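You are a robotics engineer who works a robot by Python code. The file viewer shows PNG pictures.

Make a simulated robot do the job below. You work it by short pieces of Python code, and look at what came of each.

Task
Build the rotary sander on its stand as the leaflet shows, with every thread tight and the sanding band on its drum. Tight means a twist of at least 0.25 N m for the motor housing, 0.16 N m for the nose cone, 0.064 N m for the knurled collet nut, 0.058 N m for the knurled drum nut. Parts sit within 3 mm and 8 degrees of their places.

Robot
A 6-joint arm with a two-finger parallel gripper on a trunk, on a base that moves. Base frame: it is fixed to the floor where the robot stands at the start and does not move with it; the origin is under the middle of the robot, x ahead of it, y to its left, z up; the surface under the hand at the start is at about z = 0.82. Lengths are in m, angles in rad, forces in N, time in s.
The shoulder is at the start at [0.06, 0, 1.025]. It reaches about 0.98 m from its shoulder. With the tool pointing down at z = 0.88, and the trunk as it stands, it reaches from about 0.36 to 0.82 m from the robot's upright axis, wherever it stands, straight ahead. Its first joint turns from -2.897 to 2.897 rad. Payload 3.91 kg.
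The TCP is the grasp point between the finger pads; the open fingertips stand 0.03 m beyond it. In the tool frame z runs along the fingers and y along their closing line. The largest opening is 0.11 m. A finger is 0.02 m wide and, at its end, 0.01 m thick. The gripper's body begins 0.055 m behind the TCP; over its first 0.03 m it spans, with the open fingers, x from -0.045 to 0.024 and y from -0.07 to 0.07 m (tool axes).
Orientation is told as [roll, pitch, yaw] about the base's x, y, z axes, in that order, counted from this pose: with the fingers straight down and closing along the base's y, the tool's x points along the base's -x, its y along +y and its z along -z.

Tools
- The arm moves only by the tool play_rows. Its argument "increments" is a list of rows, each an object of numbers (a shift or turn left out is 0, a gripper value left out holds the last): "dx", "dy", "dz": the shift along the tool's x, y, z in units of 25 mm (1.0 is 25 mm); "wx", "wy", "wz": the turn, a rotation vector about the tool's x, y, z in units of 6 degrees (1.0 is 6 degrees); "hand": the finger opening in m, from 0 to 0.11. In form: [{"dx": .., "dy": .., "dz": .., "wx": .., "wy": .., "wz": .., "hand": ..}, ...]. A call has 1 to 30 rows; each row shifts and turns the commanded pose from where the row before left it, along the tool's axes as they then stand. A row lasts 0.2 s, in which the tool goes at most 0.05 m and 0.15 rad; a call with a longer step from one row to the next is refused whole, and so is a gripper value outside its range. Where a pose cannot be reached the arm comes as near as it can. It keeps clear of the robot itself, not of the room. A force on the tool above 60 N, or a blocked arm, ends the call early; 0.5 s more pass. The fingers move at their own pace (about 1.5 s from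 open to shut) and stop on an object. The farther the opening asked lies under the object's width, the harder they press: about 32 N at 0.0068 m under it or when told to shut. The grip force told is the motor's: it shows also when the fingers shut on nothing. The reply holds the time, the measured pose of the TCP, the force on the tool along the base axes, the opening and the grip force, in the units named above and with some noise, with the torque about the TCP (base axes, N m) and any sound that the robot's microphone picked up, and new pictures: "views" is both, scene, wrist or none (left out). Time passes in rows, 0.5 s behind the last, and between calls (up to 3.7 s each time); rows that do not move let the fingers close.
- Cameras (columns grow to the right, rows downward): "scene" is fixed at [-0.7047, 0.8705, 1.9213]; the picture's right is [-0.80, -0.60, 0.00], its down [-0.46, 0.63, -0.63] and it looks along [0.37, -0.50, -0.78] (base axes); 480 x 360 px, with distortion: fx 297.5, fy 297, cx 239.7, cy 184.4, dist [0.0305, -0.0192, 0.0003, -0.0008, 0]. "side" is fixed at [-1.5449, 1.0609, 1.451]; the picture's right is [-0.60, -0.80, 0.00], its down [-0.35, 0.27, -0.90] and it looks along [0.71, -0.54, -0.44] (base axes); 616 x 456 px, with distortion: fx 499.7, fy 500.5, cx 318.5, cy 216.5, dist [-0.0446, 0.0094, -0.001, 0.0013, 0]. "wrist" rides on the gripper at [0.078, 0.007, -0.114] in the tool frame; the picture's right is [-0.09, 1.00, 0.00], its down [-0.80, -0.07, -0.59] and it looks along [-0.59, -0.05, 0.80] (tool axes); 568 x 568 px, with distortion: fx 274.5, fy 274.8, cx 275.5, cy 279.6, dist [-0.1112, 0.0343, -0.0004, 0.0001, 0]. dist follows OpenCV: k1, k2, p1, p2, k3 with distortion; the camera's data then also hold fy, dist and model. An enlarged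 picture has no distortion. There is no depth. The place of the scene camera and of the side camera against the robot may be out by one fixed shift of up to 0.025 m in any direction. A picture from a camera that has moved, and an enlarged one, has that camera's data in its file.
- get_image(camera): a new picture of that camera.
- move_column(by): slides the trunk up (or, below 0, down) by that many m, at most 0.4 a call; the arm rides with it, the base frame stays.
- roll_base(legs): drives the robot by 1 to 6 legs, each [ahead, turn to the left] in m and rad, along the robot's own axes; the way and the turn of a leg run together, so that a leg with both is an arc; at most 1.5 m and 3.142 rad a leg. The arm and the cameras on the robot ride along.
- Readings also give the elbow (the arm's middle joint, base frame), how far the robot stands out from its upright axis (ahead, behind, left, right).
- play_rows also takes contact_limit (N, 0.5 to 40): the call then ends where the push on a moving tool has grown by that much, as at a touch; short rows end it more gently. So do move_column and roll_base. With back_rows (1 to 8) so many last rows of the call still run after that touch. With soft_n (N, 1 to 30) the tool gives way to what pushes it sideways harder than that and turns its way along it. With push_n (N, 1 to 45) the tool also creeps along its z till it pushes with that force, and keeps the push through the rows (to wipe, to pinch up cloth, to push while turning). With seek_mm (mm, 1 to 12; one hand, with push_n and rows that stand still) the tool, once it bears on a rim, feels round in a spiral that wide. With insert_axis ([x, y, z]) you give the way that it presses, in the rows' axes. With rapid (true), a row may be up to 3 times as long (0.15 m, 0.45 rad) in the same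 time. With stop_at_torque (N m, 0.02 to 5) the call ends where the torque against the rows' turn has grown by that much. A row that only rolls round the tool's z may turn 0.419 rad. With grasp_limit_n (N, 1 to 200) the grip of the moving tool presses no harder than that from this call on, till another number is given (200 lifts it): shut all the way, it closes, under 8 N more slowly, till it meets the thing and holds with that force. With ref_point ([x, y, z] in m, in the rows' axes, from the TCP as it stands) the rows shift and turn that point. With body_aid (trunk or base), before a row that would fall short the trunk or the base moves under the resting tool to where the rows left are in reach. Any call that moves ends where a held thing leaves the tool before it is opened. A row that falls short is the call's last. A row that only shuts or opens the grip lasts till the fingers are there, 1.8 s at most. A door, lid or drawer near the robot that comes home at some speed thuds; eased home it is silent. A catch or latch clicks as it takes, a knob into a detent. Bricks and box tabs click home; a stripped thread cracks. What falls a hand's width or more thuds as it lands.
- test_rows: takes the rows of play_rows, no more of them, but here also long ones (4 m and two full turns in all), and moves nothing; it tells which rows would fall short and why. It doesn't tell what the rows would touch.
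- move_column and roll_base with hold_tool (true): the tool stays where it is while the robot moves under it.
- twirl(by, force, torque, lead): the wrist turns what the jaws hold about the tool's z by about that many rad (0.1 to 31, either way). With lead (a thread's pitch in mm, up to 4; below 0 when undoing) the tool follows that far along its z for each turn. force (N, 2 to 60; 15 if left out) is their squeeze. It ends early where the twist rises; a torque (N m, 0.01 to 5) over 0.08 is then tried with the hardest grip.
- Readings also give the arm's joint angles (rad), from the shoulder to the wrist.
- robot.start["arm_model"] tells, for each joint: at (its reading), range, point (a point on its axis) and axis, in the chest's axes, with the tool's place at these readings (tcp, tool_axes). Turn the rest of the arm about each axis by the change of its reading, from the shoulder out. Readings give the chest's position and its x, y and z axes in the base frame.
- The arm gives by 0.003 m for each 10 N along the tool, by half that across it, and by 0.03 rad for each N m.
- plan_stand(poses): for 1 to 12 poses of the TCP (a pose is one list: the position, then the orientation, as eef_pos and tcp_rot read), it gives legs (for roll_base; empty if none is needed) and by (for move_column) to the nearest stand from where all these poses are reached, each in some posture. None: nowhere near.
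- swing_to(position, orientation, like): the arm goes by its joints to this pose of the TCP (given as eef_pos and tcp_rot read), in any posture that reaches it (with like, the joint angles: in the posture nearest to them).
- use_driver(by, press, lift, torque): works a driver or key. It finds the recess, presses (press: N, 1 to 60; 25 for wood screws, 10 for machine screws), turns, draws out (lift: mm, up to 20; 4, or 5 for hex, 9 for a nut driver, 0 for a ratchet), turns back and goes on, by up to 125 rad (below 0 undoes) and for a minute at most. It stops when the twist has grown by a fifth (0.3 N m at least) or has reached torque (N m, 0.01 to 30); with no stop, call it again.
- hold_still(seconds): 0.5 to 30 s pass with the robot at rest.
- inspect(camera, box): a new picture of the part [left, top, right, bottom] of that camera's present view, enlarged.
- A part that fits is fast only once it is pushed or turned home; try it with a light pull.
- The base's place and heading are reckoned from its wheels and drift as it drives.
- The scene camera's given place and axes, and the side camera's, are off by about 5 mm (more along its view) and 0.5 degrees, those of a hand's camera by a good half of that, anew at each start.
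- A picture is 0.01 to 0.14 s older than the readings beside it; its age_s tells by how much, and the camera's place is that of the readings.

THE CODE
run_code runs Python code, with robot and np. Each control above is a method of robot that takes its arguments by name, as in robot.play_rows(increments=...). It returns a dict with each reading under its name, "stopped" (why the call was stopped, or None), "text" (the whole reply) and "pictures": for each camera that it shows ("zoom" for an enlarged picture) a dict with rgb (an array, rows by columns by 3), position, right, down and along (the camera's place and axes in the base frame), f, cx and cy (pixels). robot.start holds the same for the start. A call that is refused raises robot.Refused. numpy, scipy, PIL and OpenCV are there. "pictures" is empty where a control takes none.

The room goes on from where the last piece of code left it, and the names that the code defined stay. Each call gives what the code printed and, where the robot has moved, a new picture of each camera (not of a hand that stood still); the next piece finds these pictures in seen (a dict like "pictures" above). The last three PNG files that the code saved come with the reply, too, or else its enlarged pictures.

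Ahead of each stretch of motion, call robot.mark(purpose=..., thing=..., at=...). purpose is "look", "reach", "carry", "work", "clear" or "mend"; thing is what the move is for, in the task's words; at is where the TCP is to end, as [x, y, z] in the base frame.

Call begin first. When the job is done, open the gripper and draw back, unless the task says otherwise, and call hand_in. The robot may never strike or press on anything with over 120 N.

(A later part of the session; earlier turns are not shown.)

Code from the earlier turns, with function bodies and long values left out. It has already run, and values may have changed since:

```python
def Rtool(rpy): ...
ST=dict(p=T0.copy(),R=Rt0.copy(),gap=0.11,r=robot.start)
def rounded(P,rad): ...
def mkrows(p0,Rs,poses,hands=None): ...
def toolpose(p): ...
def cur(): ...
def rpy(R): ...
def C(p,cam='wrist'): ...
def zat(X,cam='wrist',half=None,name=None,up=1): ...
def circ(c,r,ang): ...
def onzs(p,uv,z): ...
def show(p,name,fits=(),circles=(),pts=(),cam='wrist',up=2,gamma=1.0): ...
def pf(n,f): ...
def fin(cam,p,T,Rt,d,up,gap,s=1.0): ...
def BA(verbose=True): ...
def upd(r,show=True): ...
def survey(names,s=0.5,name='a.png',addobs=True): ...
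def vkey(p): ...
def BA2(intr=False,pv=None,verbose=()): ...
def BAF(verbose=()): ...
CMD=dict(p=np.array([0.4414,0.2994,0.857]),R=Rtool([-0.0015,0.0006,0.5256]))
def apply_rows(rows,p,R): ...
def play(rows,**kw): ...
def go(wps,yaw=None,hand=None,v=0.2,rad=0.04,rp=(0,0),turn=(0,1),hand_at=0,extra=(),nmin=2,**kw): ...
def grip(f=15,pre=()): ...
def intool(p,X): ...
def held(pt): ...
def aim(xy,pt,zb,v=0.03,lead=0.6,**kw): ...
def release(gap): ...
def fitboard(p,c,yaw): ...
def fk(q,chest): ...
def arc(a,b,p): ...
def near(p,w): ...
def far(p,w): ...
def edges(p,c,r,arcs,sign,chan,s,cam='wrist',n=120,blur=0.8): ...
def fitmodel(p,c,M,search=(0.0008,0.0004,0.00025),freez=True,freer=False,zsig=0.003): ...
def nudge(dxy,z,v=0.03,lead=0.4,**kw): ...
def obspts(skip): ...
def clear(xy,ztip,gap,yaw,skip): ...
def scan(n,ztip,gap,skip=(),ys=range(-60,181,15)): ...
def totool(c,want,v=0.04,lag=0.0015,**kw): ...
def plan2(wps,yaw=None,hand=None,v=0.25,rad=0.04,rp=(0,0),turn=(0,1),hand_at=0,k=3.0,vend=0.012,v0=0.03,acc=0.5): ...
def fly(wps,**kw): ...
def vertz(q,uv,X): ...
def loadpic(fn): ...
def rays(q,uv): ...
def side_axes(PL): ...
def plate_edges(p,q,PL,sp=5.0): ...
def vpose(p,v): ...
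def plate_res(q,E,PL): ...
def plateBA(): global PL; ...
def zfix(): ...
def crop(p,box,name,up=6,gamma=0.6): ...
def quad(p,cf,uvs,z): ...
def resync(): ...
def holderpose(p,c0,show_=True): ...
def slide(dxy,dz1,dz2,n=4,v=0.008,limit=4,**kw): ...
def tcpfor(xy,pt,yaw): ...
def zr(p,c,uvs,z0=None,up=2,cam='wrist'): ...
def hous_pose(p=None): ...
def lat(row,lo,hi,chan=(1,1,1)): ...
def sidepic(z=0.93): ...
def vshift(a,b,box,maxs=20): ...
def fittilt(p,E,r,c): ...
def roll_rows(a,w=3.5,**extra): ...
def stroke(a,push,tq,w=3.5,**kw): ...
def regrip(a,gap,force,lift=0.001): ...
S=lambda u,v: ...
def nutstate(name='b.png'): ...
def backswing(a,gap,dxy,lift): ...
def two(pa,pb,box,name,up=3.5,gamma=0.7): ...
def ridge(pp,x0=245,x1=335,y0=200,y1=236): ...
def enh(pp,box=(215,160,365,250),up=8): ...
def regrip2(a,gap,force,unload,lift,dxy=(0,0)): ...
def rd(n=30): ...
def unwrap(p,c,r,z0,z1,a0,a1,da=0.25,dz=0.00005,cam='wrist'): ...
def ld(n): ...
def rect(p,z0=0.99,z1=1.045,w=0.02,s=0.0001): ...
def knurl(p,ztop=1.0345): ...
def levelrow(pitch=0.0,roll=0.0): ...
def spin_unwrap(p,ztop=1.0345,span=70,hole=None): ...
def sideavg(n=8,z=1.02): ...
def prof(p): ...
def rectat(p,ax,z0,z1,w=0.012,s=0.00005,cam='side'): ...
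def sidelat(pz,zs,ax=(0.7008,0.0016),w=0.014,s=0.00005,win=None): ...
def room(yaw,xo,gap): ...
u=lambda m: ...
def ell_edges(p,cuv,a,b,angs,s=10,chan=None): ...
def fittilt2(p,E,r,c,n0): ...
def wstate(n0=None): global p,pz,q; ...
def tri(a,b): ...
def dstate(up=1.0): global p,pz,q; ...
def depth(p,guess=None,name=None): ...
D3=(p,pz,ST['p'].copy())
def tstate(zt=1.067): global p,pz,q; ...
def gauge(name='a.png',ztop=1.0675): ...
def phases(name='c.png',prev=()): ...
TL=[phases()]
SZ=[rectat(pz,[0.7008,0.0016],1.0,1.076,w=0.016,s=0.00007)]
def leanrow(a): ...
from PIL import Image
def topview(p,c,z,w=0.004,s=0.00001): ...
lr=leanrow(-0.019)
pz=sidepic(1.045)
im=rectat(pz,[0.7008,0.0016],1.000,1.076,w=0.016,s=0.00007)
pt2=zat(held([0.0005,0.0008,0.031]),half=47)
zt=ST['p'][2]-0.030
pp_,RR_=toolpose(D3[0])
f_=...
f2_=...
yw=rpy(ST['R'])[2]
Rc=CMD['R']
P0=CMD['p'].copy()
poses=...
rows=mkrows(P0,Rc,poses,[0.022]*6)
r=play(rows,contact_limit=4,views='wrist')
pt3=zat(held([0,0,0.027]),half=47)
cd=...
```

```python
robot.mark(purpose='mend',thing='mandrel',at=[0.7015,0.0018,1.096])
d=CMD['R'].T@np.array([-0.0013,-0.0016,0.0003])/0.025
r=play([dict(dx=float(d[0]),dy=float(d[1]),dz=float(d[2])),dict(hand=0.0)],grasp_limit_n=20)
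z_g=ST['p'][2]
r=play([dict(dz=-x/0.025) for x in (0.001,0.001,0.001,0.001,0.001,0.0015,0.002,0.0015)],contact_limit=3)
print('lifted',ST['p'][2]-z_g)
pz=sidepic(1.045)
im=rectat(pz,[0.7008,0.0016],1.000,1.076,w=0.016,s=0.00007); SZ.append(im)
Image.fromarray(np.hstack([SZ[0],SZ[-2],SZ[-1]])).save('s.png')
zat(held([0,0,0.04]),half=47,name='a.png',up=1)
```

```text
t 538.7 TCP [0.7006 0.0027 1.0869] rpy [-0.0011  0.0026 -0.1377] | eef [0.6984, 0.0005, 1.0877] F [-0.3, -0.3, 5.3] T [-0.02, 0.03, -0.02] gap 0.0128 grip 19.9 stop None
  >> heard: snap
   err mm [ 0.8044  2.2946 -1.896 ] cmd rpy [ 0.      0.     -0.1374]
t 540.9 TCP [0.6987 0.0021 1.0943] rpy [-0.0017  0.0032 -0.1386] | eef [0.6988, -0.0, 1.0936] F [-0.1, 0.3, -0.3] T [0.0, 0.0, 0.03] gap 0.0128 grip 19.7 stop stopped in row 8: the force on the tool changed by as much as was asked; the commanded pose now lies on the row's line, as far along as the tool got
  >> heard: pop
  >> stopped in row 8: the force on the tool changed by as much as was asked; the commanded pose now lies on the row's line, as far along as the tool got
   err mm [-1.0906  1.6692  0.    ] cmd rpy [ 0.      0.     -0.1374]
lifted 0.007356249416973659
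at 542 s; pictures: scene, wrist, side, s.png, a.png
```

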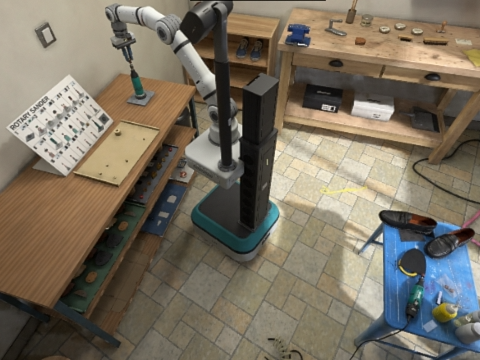

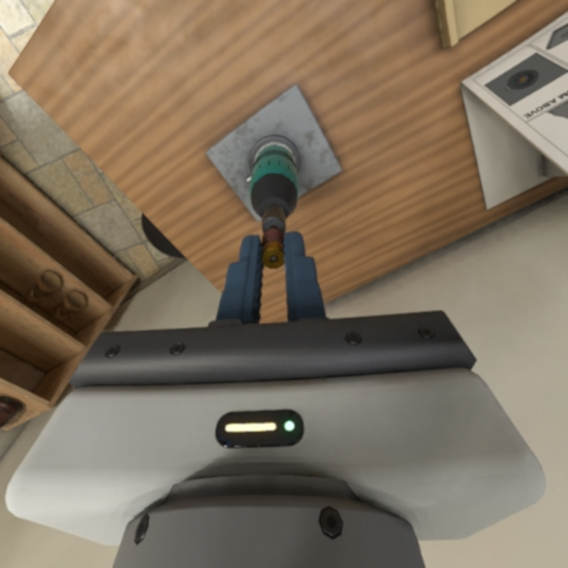

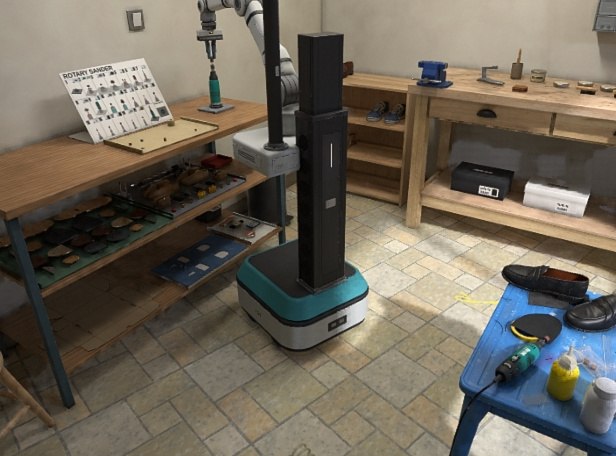

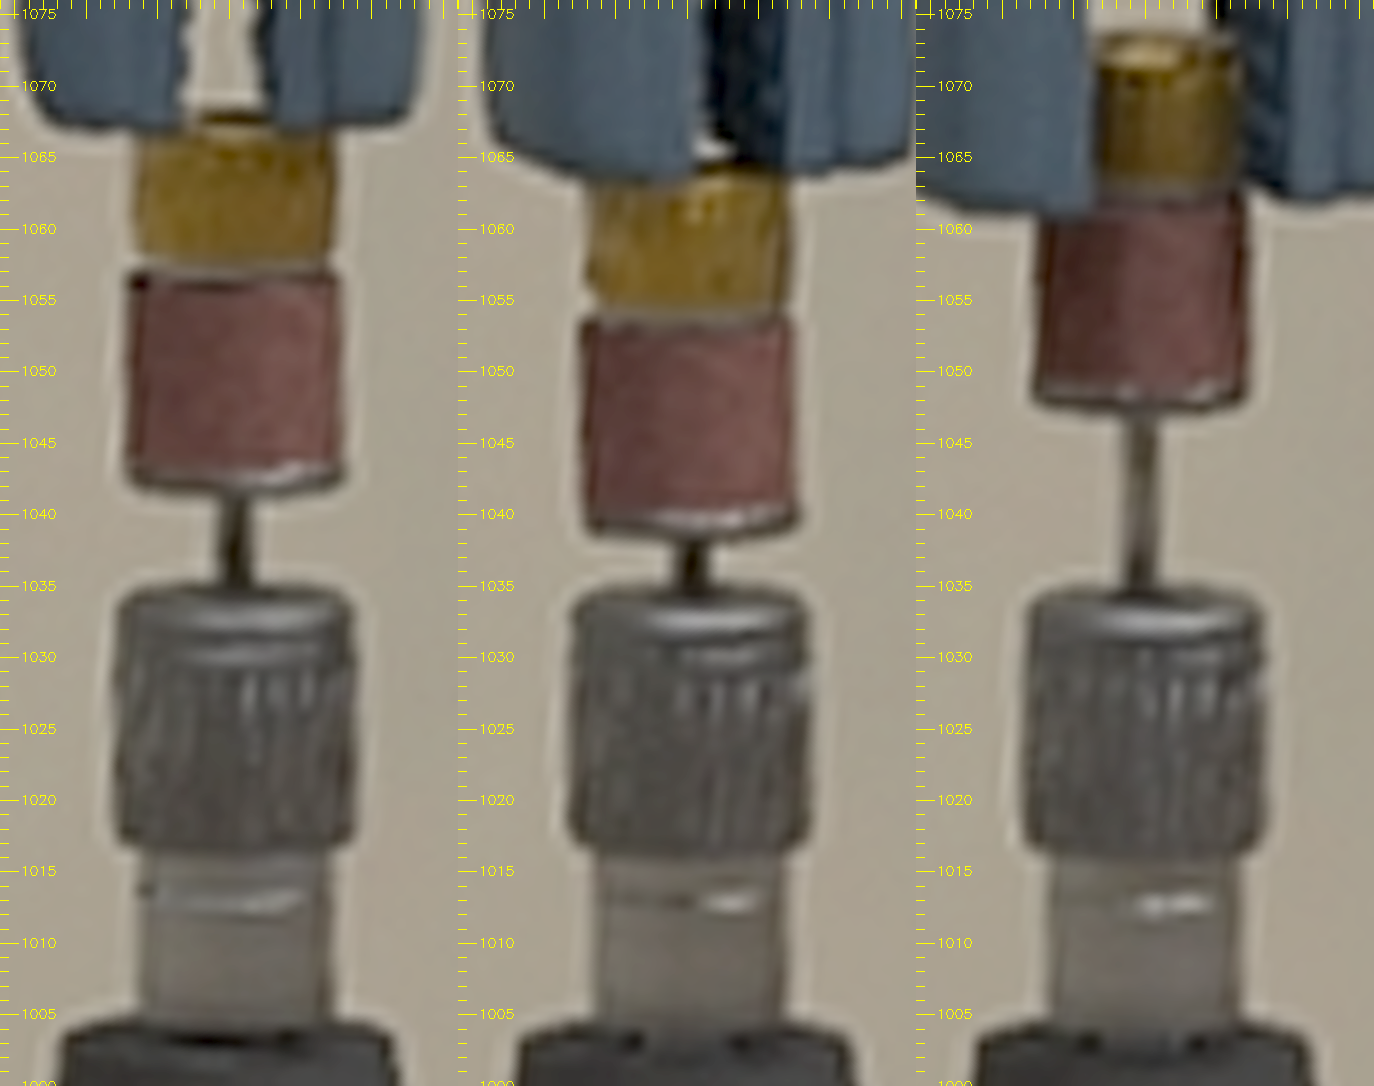

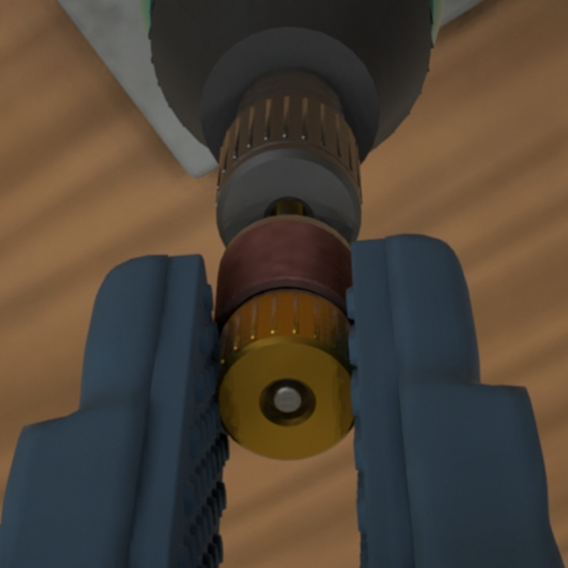

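```python
robot.mark(purpose='mend',thing='mandrel',at=[0.700,0.002,1.088])
f_=fitmodel(zat(held([0,0,0.027]),half=47),held([0,-0.0003,0.0205]),[(0.0069,0,[(-60,60),(120,240)],0),(0.0074,-0.0087,[(135,225)],0)],search=(0.0015,0.0006,0.0002),freez=True)
dx=float(np.clip(0.7010-f_['c'][0],-0.0015,0.0015)); print('dx',dx)
P0=CMD['p'].copy(); Rc=CMD['R']
poses=[(P0+[dx*min(1,(i+1)/2),0,-z],Rc) for i,z in enumerate((0.0012,0.003,0.0045,0.0057,0.0067,0.0077))]
r=play(mkrows(P0,Rc,poses),contact_limit=3)
pz=sidepic(1.045)
im=rectat(pz,[0.7008,0.0016],1.000,1.076,w=0.016,s=0.00007); SZ.append(im)
Image.fromarray(np.hstack([SZ[0],SZ[-2],SZ[-1]])).save('s.png')
pt4=zat(held([0,0,0.04]),half=47,name='a.png',up=1)
```

```text
fit [0.6995 0.0019 1.0755] tool [-0.0007 -0.      0.0185] mad 0.042 frac [np.float64(0.61), np.float64(0.87)] 
dx 0.0015
t 543.6 TCP [0.7013 0.0028 1.0877] rpy [-0.0039  0.0034 -0.1397] | eef [0.7005, 0.0004, 1.0875] F [0.1, -0.2, 3.8] T [-0.06, 0.02, -0.04] gap 0.0128 grip 20.5 stop stopped in row 5: the force on the tool changed by as much as was asked; the commanded pose now lies on the row's line, as far along as the tool got
  >> heard: snap
  >> stopped in row 5: the force on the tool changed by as much as was asked; the commanded pose now lies on the row's line, as far along as the tool got
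   err mm [0.0319 2.4382 0.    ] cmd rpy [ 0.      0.     -0.1374]
at 544 s; pictures: scene, wrist, side, s.png, a.png
```

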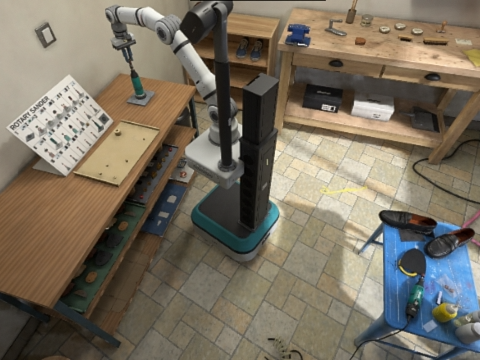

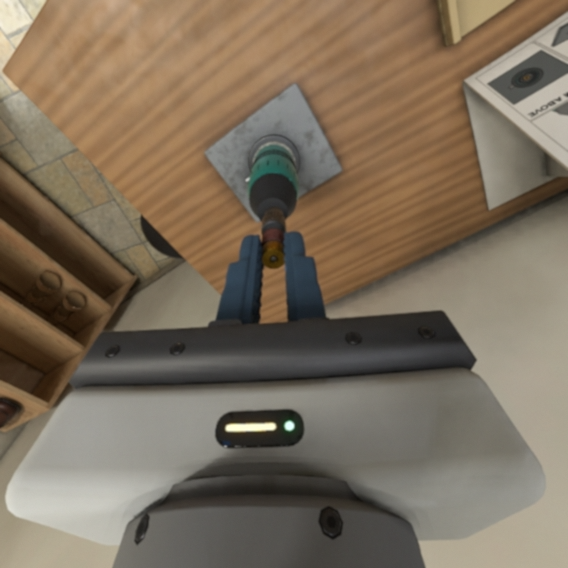

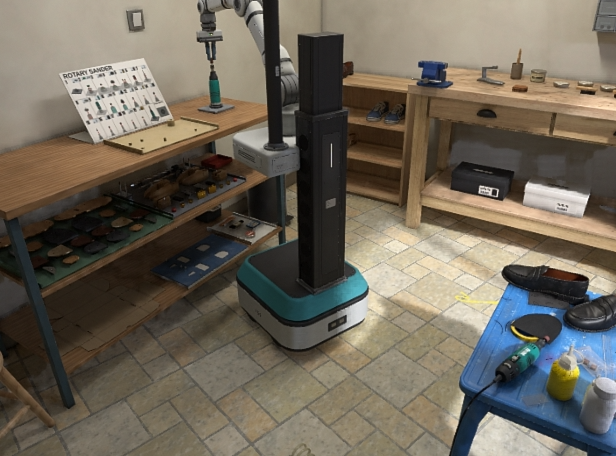

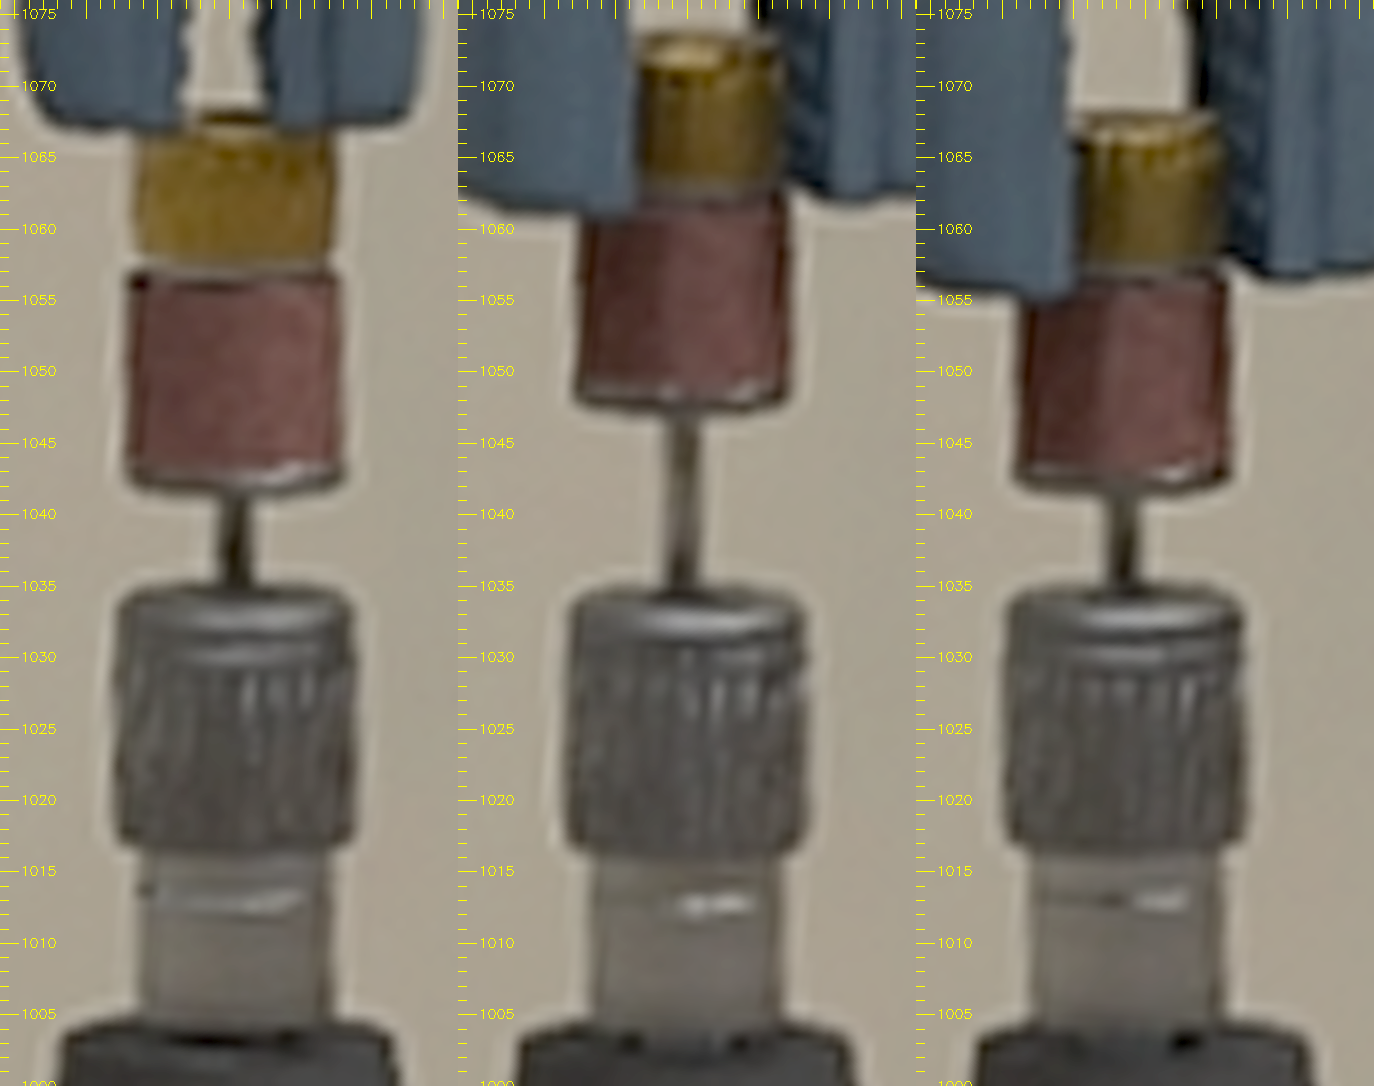

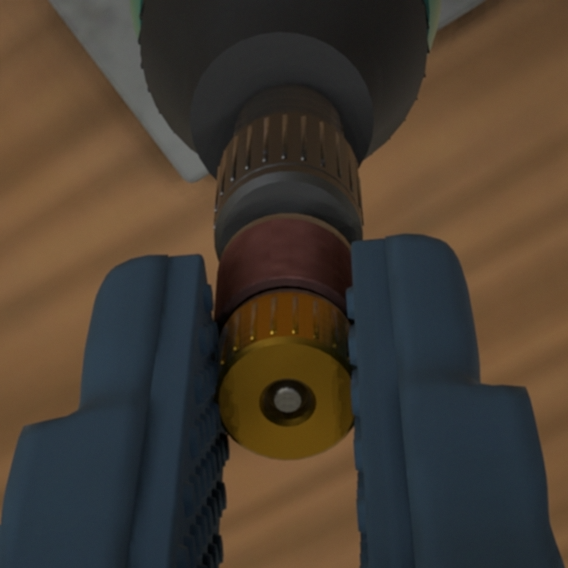

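```python
robot.mark(purpose='reach',thing='knurled drum nut',at=[0.7003,0.0012,1.1015])
yw=rpy(CMD['R'])[2]; P0=CMD['p'].copy(); Rc=CMD['R']
tgt=np.array([P0[0]-0.0007,P0[1]-0.0008,1.1012])
poses=[(P0+(tgt-P0)*f,Rtool([0,0,yw+a])) for f,a in ((0.45,0.05),(1.0,0.19))]
rows=[dict(hand=0.022)]+mkrows(P0,Rc,poses)
rr=roll_rows(-(2.76-yw-0.19),3.95); rr[0]['wz']=rr[0]['wz']; rr[2]['hand']=0.005
print([round(x['wz'],2) for x in rr])
r=play(rows+rr,views='wrist')
def nutfit(name='a.png',z=1.0679):
    pg=zat(held([0,0,0.04]),half=47)
    cd=fitmodel(pg,[0.7005,0.0012,z],[(0.0069,0,[(-10,10)],0),(0.0074,-0.0087,[(135,225)],0)],search=(0.002,0.0006,0.0002),freez=False)
    show(pg,name,fits=[cd],up=2,gamma=0.6); return pg,cd
pg5,cd5=nutfit()
pz=sidepic(1.045)
im=rectat(pz,[0.7008,0.0016],1.000,1.076,w=0.016,s=0.00007); SZ.append(im)
Image.fromarray(np.hstack([SZ[0],SZ[-2],SZ[-1]])).save('s.png')
```

```text
[-1.26, -2.69, -3.59, -3.59, -3.59, -3.59, -3.59, -2.69, -1.26]
t 548.0 TCP [0.7012 0.0007 1.1014] rpy [ 0.007  -0.0037  2.7587] | eef [0.7002, -0.0002, 1.1007] F [-0.4, 0.8, 0.4] T [0.0, 0.04, 0.02] gap 0.0072 grip 0.1 stop None
   err mm [0.6321 1.1418 0.2429] cmd rpy [0.   0.   2.76]
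fit [0.7015 0.0015 1.0679] tool [ 0.0001 -0.0011  0.0335] mad 0.033 frac [np.float64(0.57), np.float64(1.0)]
at 548 s; pictures: scene, wrist, side, a.png, s.png
```

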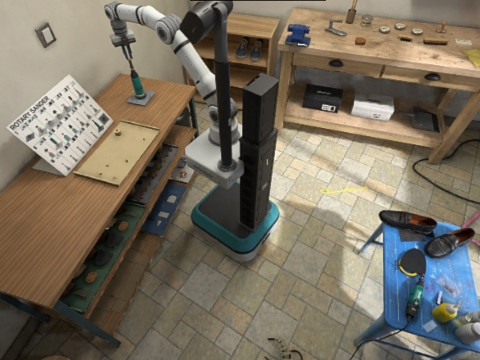

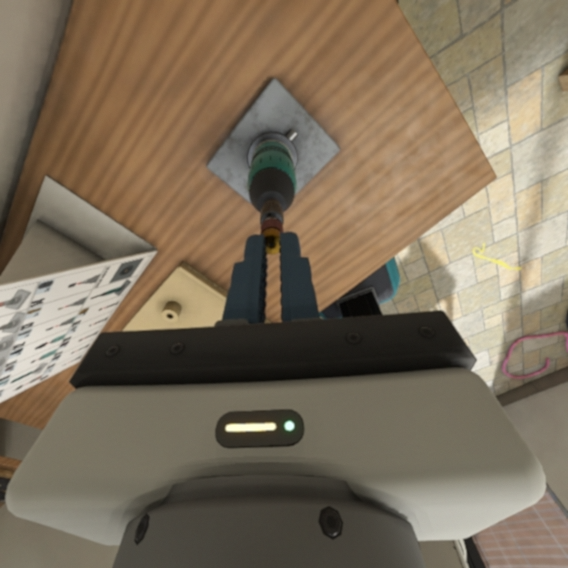

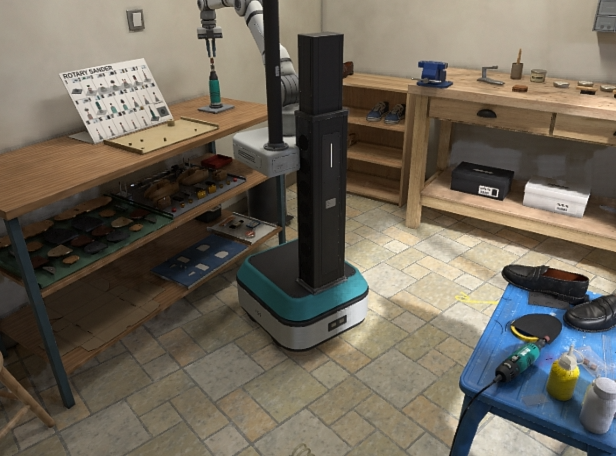

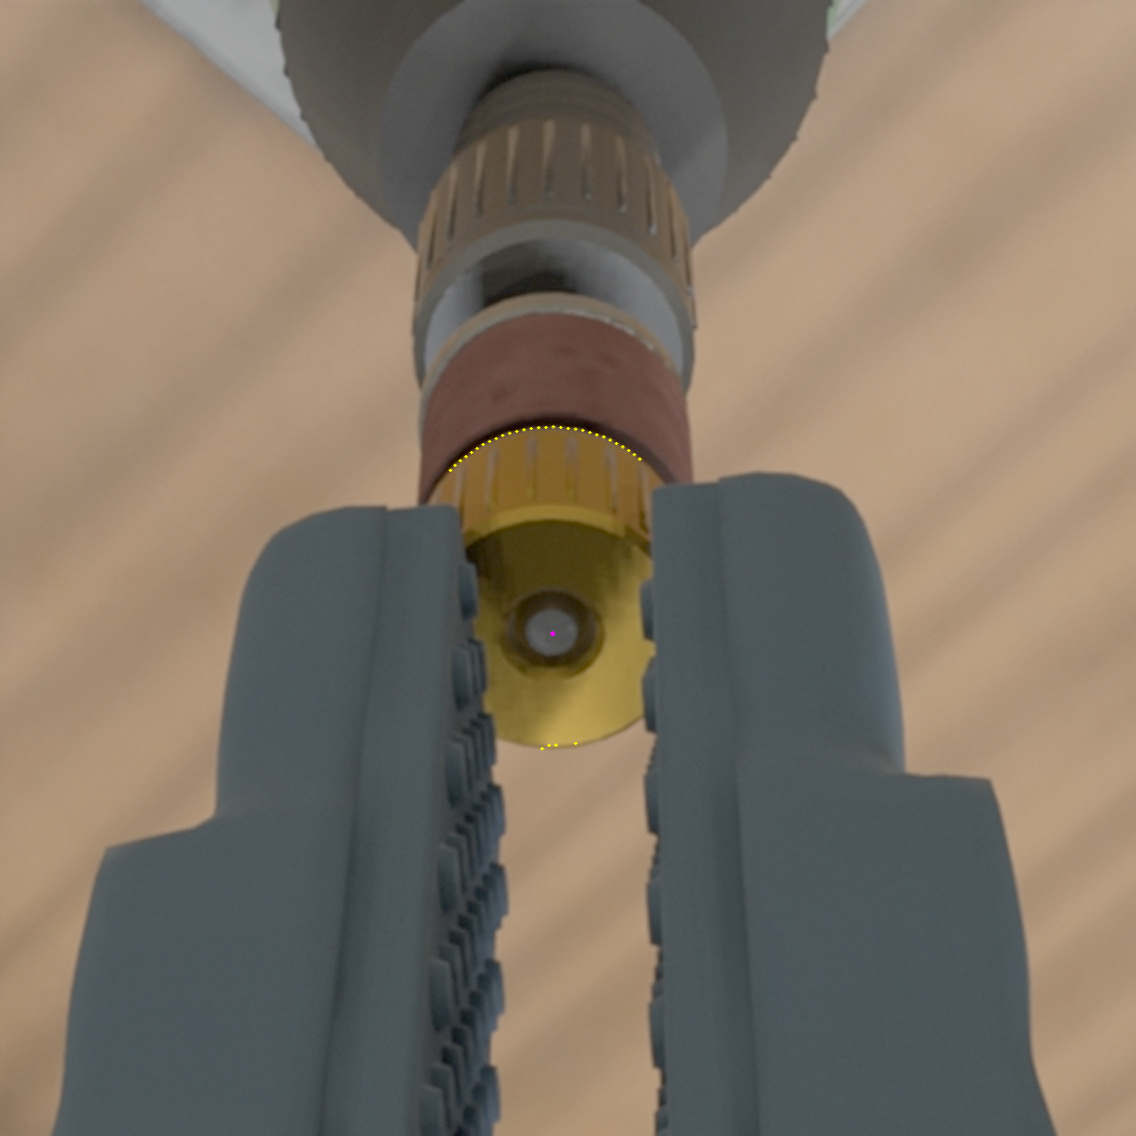

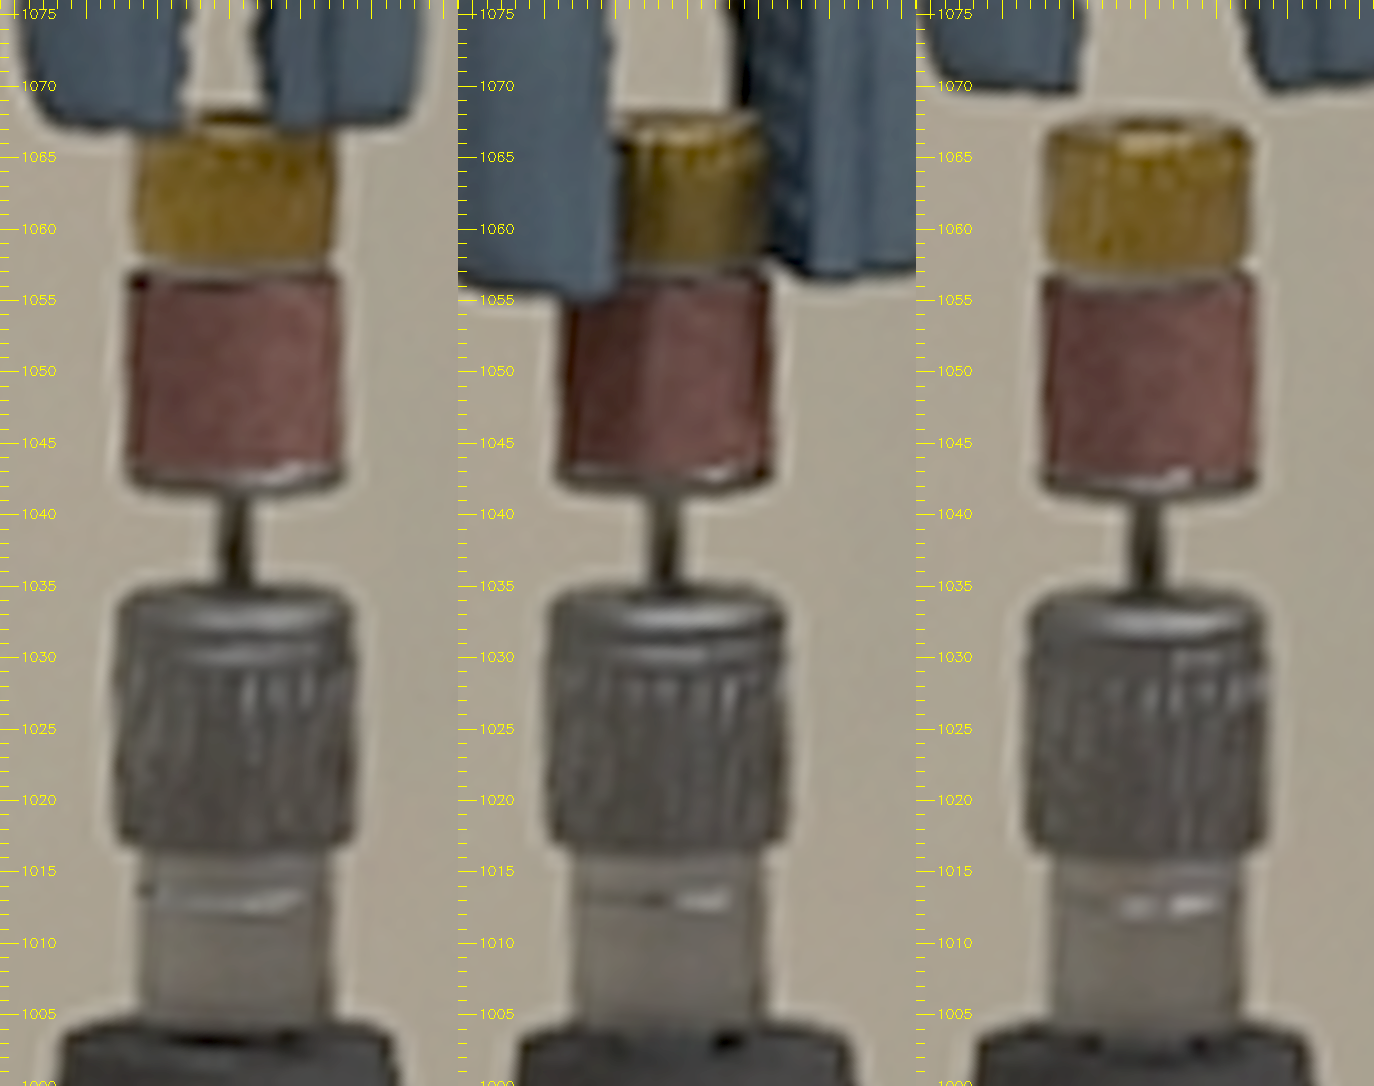

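```python
robot.mark(purpose='reach',thing='knurled drum nut',at=[0.7012,0.0014,1.098])
dxy=(CMD['R']@np.array([0.0001,-0.0008,0]))[:2]
P0=CMD['p'].copy(); Rc=CMD['R']
poses=[(P0+[dxy[0]*min(1,(i+1)/2),dxy[1]*min(1,(i+1)/2),-z],Rc) for i,z in enumerate((0.0008,0.0018,0.0028,0.0038,0.0048))]
r=play(mkrows(P0,Rc,poses),contact_limit=1.5,views='wrist')
TL.append(phases(prev=[]))
```

```text
t 549.5 TCP [0.7002 0.0031 1.0979] rpy [ 0.0062 -0.0037  2.7562] | eef [0.6988, 0.0007, 1.099] F [0.0, -0.3, 0.4] T [0.01, -0.01, 0.02] gap 0.0042 grip 0.0 stop stopped in row 5: the force on the tool changed by as much as was asked; the commanded pose now lies on the row's line, as far along as the tool got
  >> stopped in row 5: the force on the tool changed by as much as was asked; the commanded pose now lies on the row's line, as far along as the tool got
   err mm [-0.8379  2.7871  0.    ] cmd rpy [0.   0.   2.76]
fit [0.7007 0.0026 1.0679] tool [0.0008 0.     0.03  ] mad 0.030 frac [np.float64(0.8), np.float64(1.0)] 
fit [0.7007 0.0028 1.0351] tool [ 0.0008 -0.0003  0.0628] mad 0.023 frac [np.float64(0.65), np.float64(1.0)] 
az -27.5 drum-nut knurl [array([ 9.2, 92.8])] collet-nut knurl [  1.9 186.6]
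at 550 s; pictures: scene, wrist, side, c.png, a.png
```

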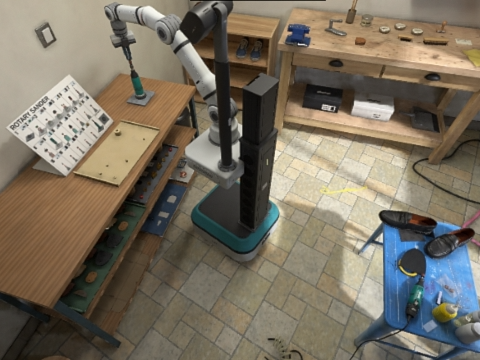

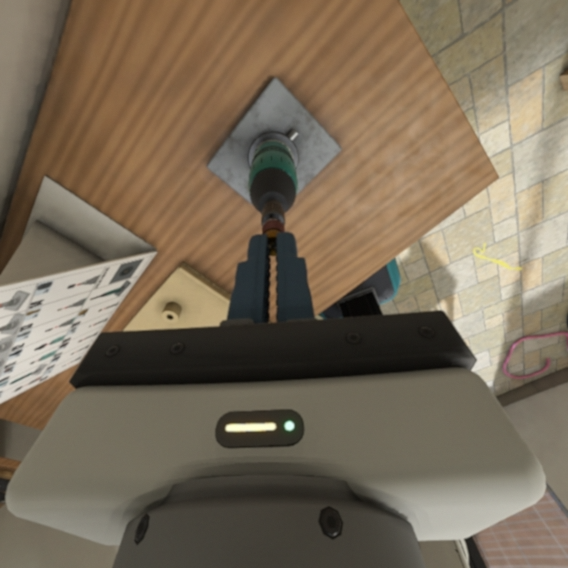

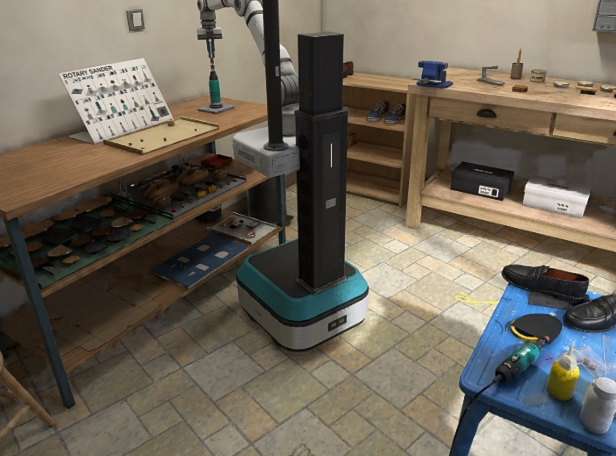

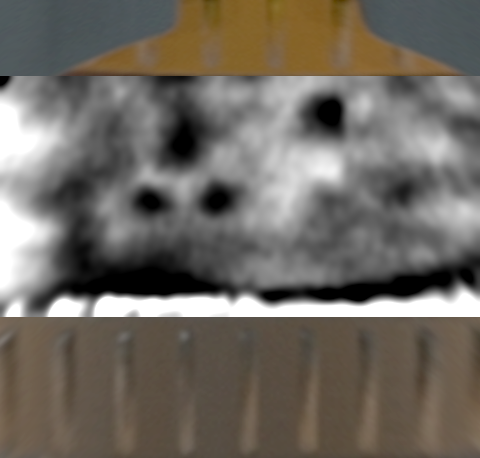

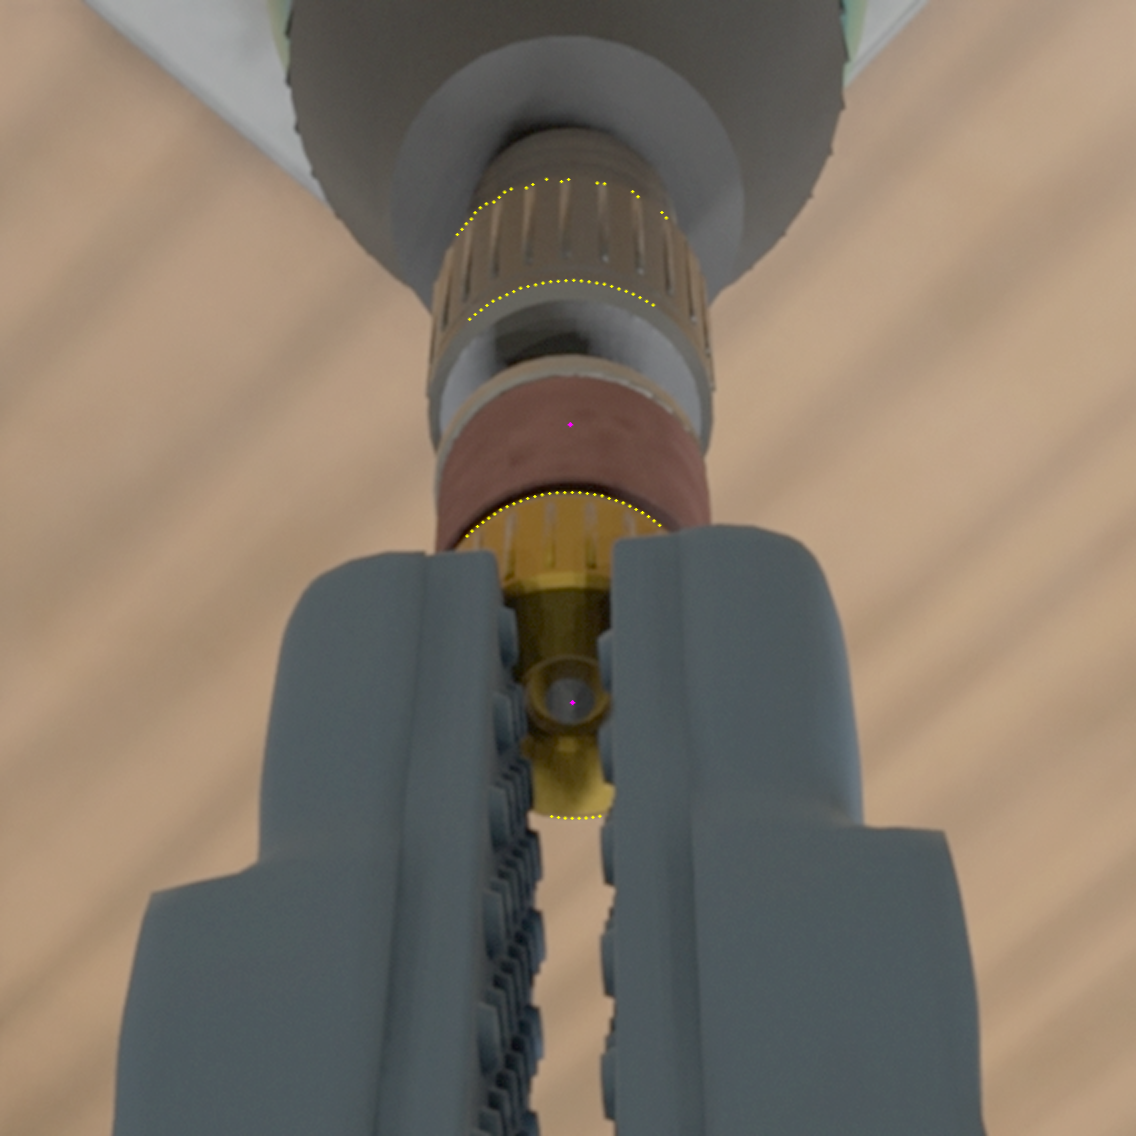

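```python
robot.mark(purpose='work',thing='knurled drum nut',at=[0.7003,0.002,1.0975])
lr=leanrow(0.009); d=ST['R'].T@np.array([0.0009,-0.0003,0])/0.025
pre=[dict(wx=lr['wx']/3,wy=lr['wy']/3,dx=float(d[0])/3,dy=float(d[1])/3) for _ in range(3)]+[{}]*2
prof=[0.3,0.6,0.9,1.2,1.5,1.8,2.1,2.2,2.2,2.2,2.0,1.6,1.2,0.8,0.4,0.15]
print(sum(prof)*np.radians(6))
r=robot.play_rows(increments=pre+[dict(wz=v) for v in prof],push_n=27,stop_at_torque=0.07); upd(r)
TL.append(phases(prev=TL[-1:]))
pz=sidepic(1.045)
im=rectat(pz,[0.7008,0.0016],1.000,1.076,w=0.016,s=0.00007); SZ.append(im)
Image.fromarray(np.hstack([SZ[0],SZ[-2],SZ[-1]])).save('s.png')
```

```text
2.2148228207808045
t 553.3 TCP [0.7015 0.0015 1.0973] rpy [ 0.004  -0.0022  1.953 ] | eef [0.6999, 0.0002, 1.0984] F [0.0, -0.4, 1.9] T [0.04, -0.02, -0.03] gap 0.0042 grip 0.0 stop stopped in row 13: the torque grew by the amount asked; the commanded pose is now the measured one
  >> stopped in row 13: the torque grew by the amount asked; the commanded pose is now the measured one
fit [0.7008 0.001  1.0673] tool [0.0003 0.0006 0.03  ] mad 0.029 frac [np.float64(0.0), np.float64(1.0)] 
fit [0.7008 0.0011 1.0345] tool [0.0002 0.0005 0.0628] mad 0.023 frac [np.float64(0.68), np.float64(1.0)] 
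az -73.3 drum-nut knurl [array([ 4.3, 78.7])] collet-nut knurl [  5.5 204.5]
at 553 s; pictures: scene, wrist, side, c.png, a.png, s.png
```

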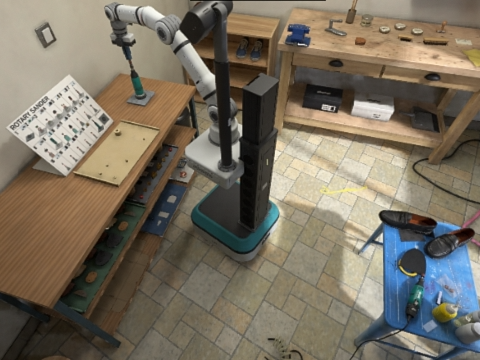

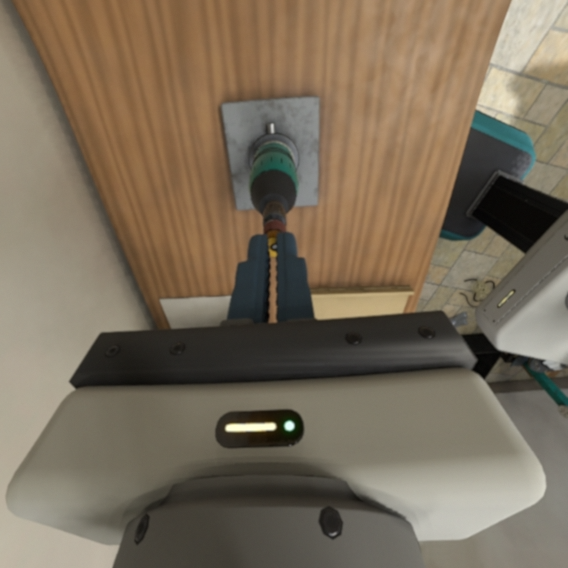

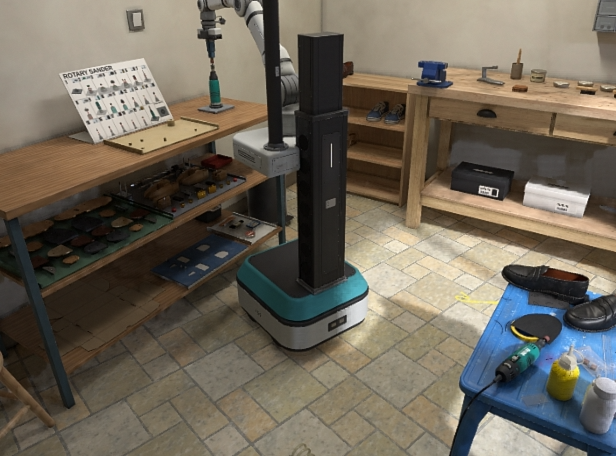

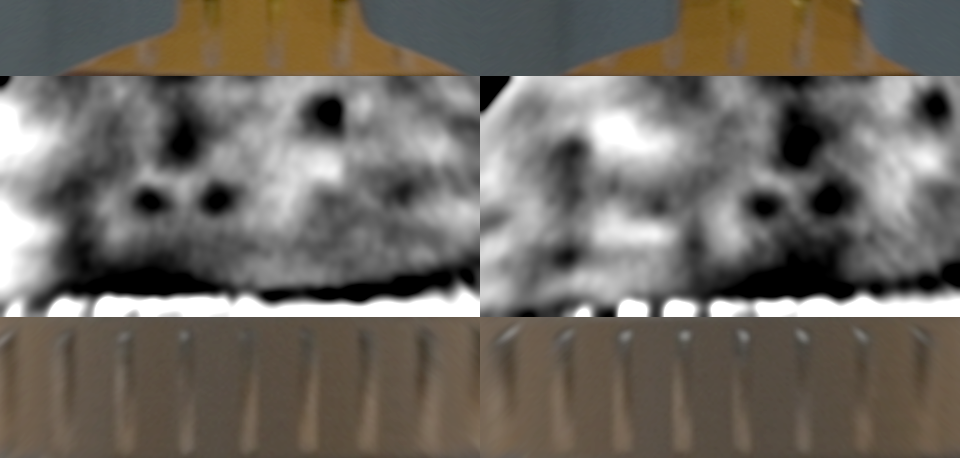

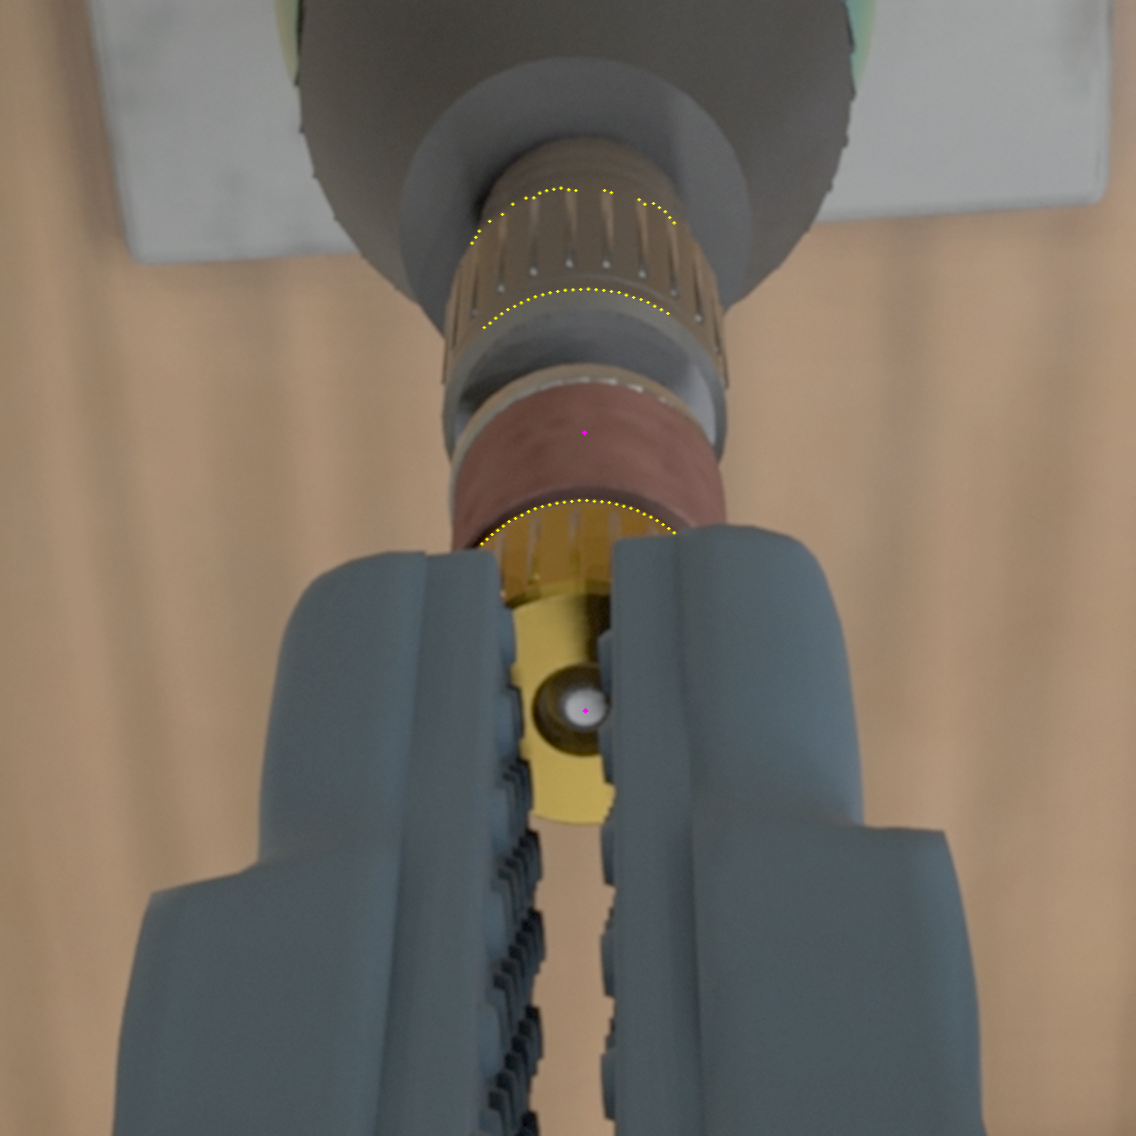

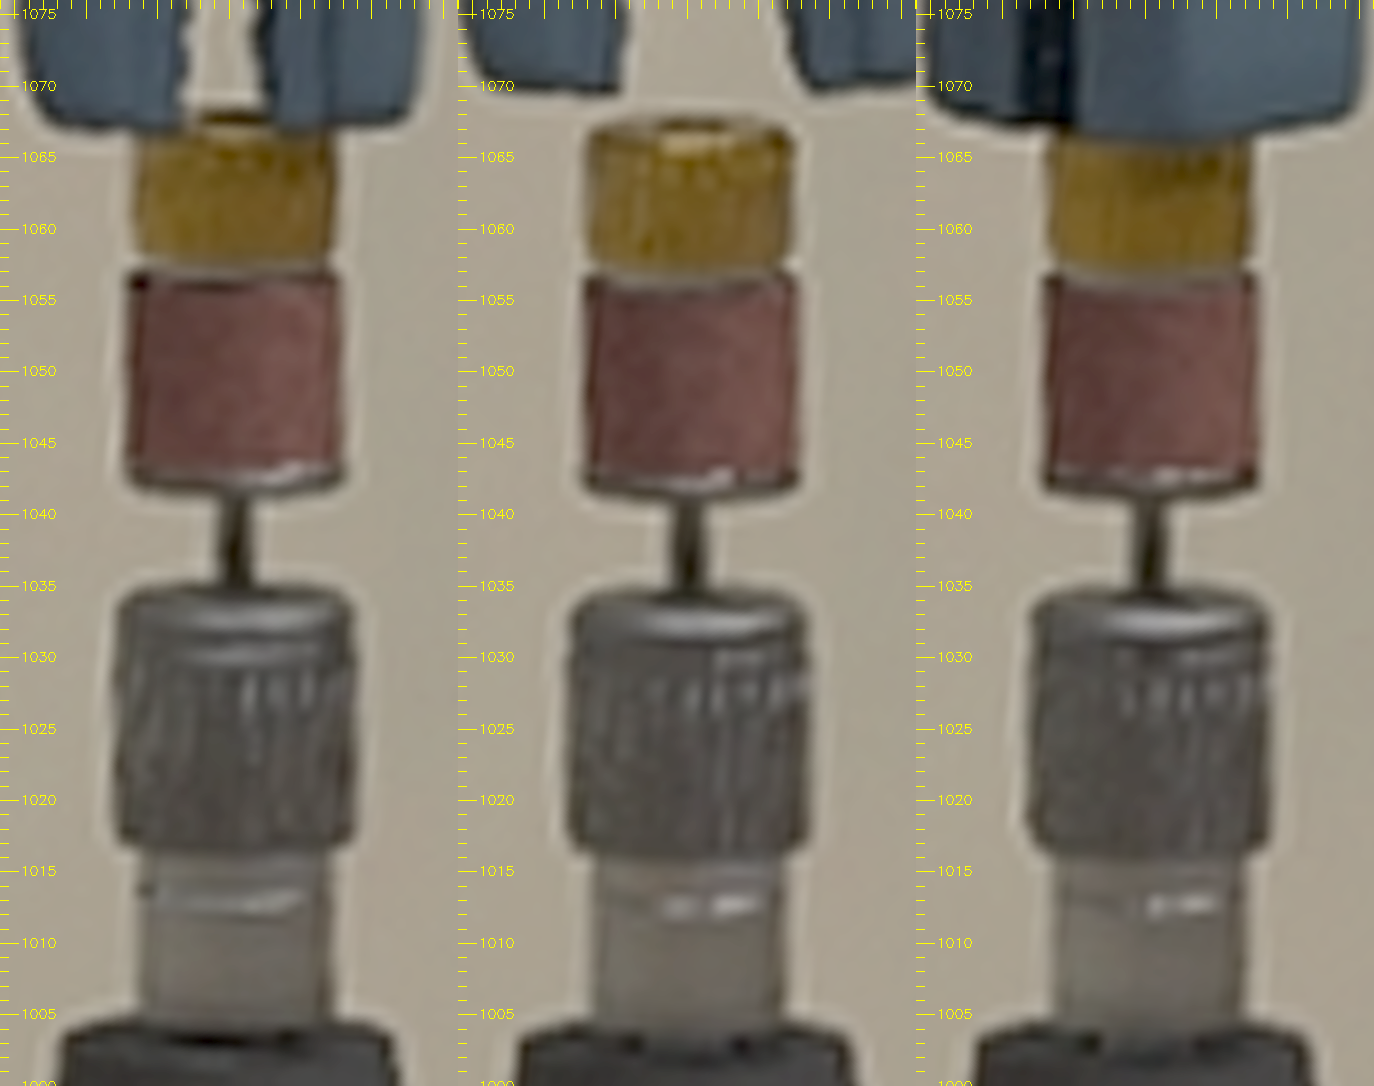

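```python
robot.mark(purpose='work',thing='knurled drum nut',at=[0.7005,0.0015,1.0972])
axp=held([0,-0.0003,0.03]); sh=np.array([0.7008,0.0012,0])-[axp[0],axp[1],0]+[0.0009,-0.0003,0]; print('shift',sh)
lr=leanrow(0.010); d=ST['R'].T@sh/0.025
pre=[dict(wx=lr['wx']/3,wy=lr['wy']/3,dx=float(d[0])/3,dy=float(d[1])/3) for _ in range(3)]+[{}]*2
prof=[0.4,0.9,1.4,1.9,2.3]+[2.6]*8+[2.2,1.7,1.2,0.7,0.3]
print(sum(prof)*np.radians(6))
r=robot.play_rows(increments=pre+[dict(wz=v) for v in prof],push_n=27,stop_at_torque=0.14); upd(r)
TL.append(phases(prev=TL[-2:]))
pz=sidepic(1.045)
im=rectat(pz,[0.7008,0.0016],1.000,1.076,w=0.016,s=0.00007); SZ.append(im)
Image.fromarray(np.hstack([SZ[0],SZ[-2],SZ[-1]])).save('s.png')
```

```text
shift [ 0.0001 -0.0007  0.    ]
3.5395277230445004
t 558.4 TCP [0.6993 0.0003 1.0933] rpy [ 0.0012 -0.0002 -1.5903] | eef [0.6985, -0.0006, 1.0946] F [-0.1, 0.3, 27.4] T [0.0, 0.0, -0.04] gap 0.0043 grip 0.1 stop None
  >> heard: pop
fit [0.6998 0.0006 1.0633] tool [0.0003 0.0004 0.03  ] mad 0.021 frac [np.float64(0.6), np.float64(1.0)] 
fit [0.7    0.0016 1.0305] tool [0.0013 0.0006 0.0628] mad 0.058 frac [np.float64(0.71), np.float64(0.41)] 
az 83.2 drum-nut knurl [array([  6.3, 141. ])] collet-nut knurl [  8.8 100.5]
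at 558 s; pictures: scene, wrist, side, c.png, a.png, s.png
```

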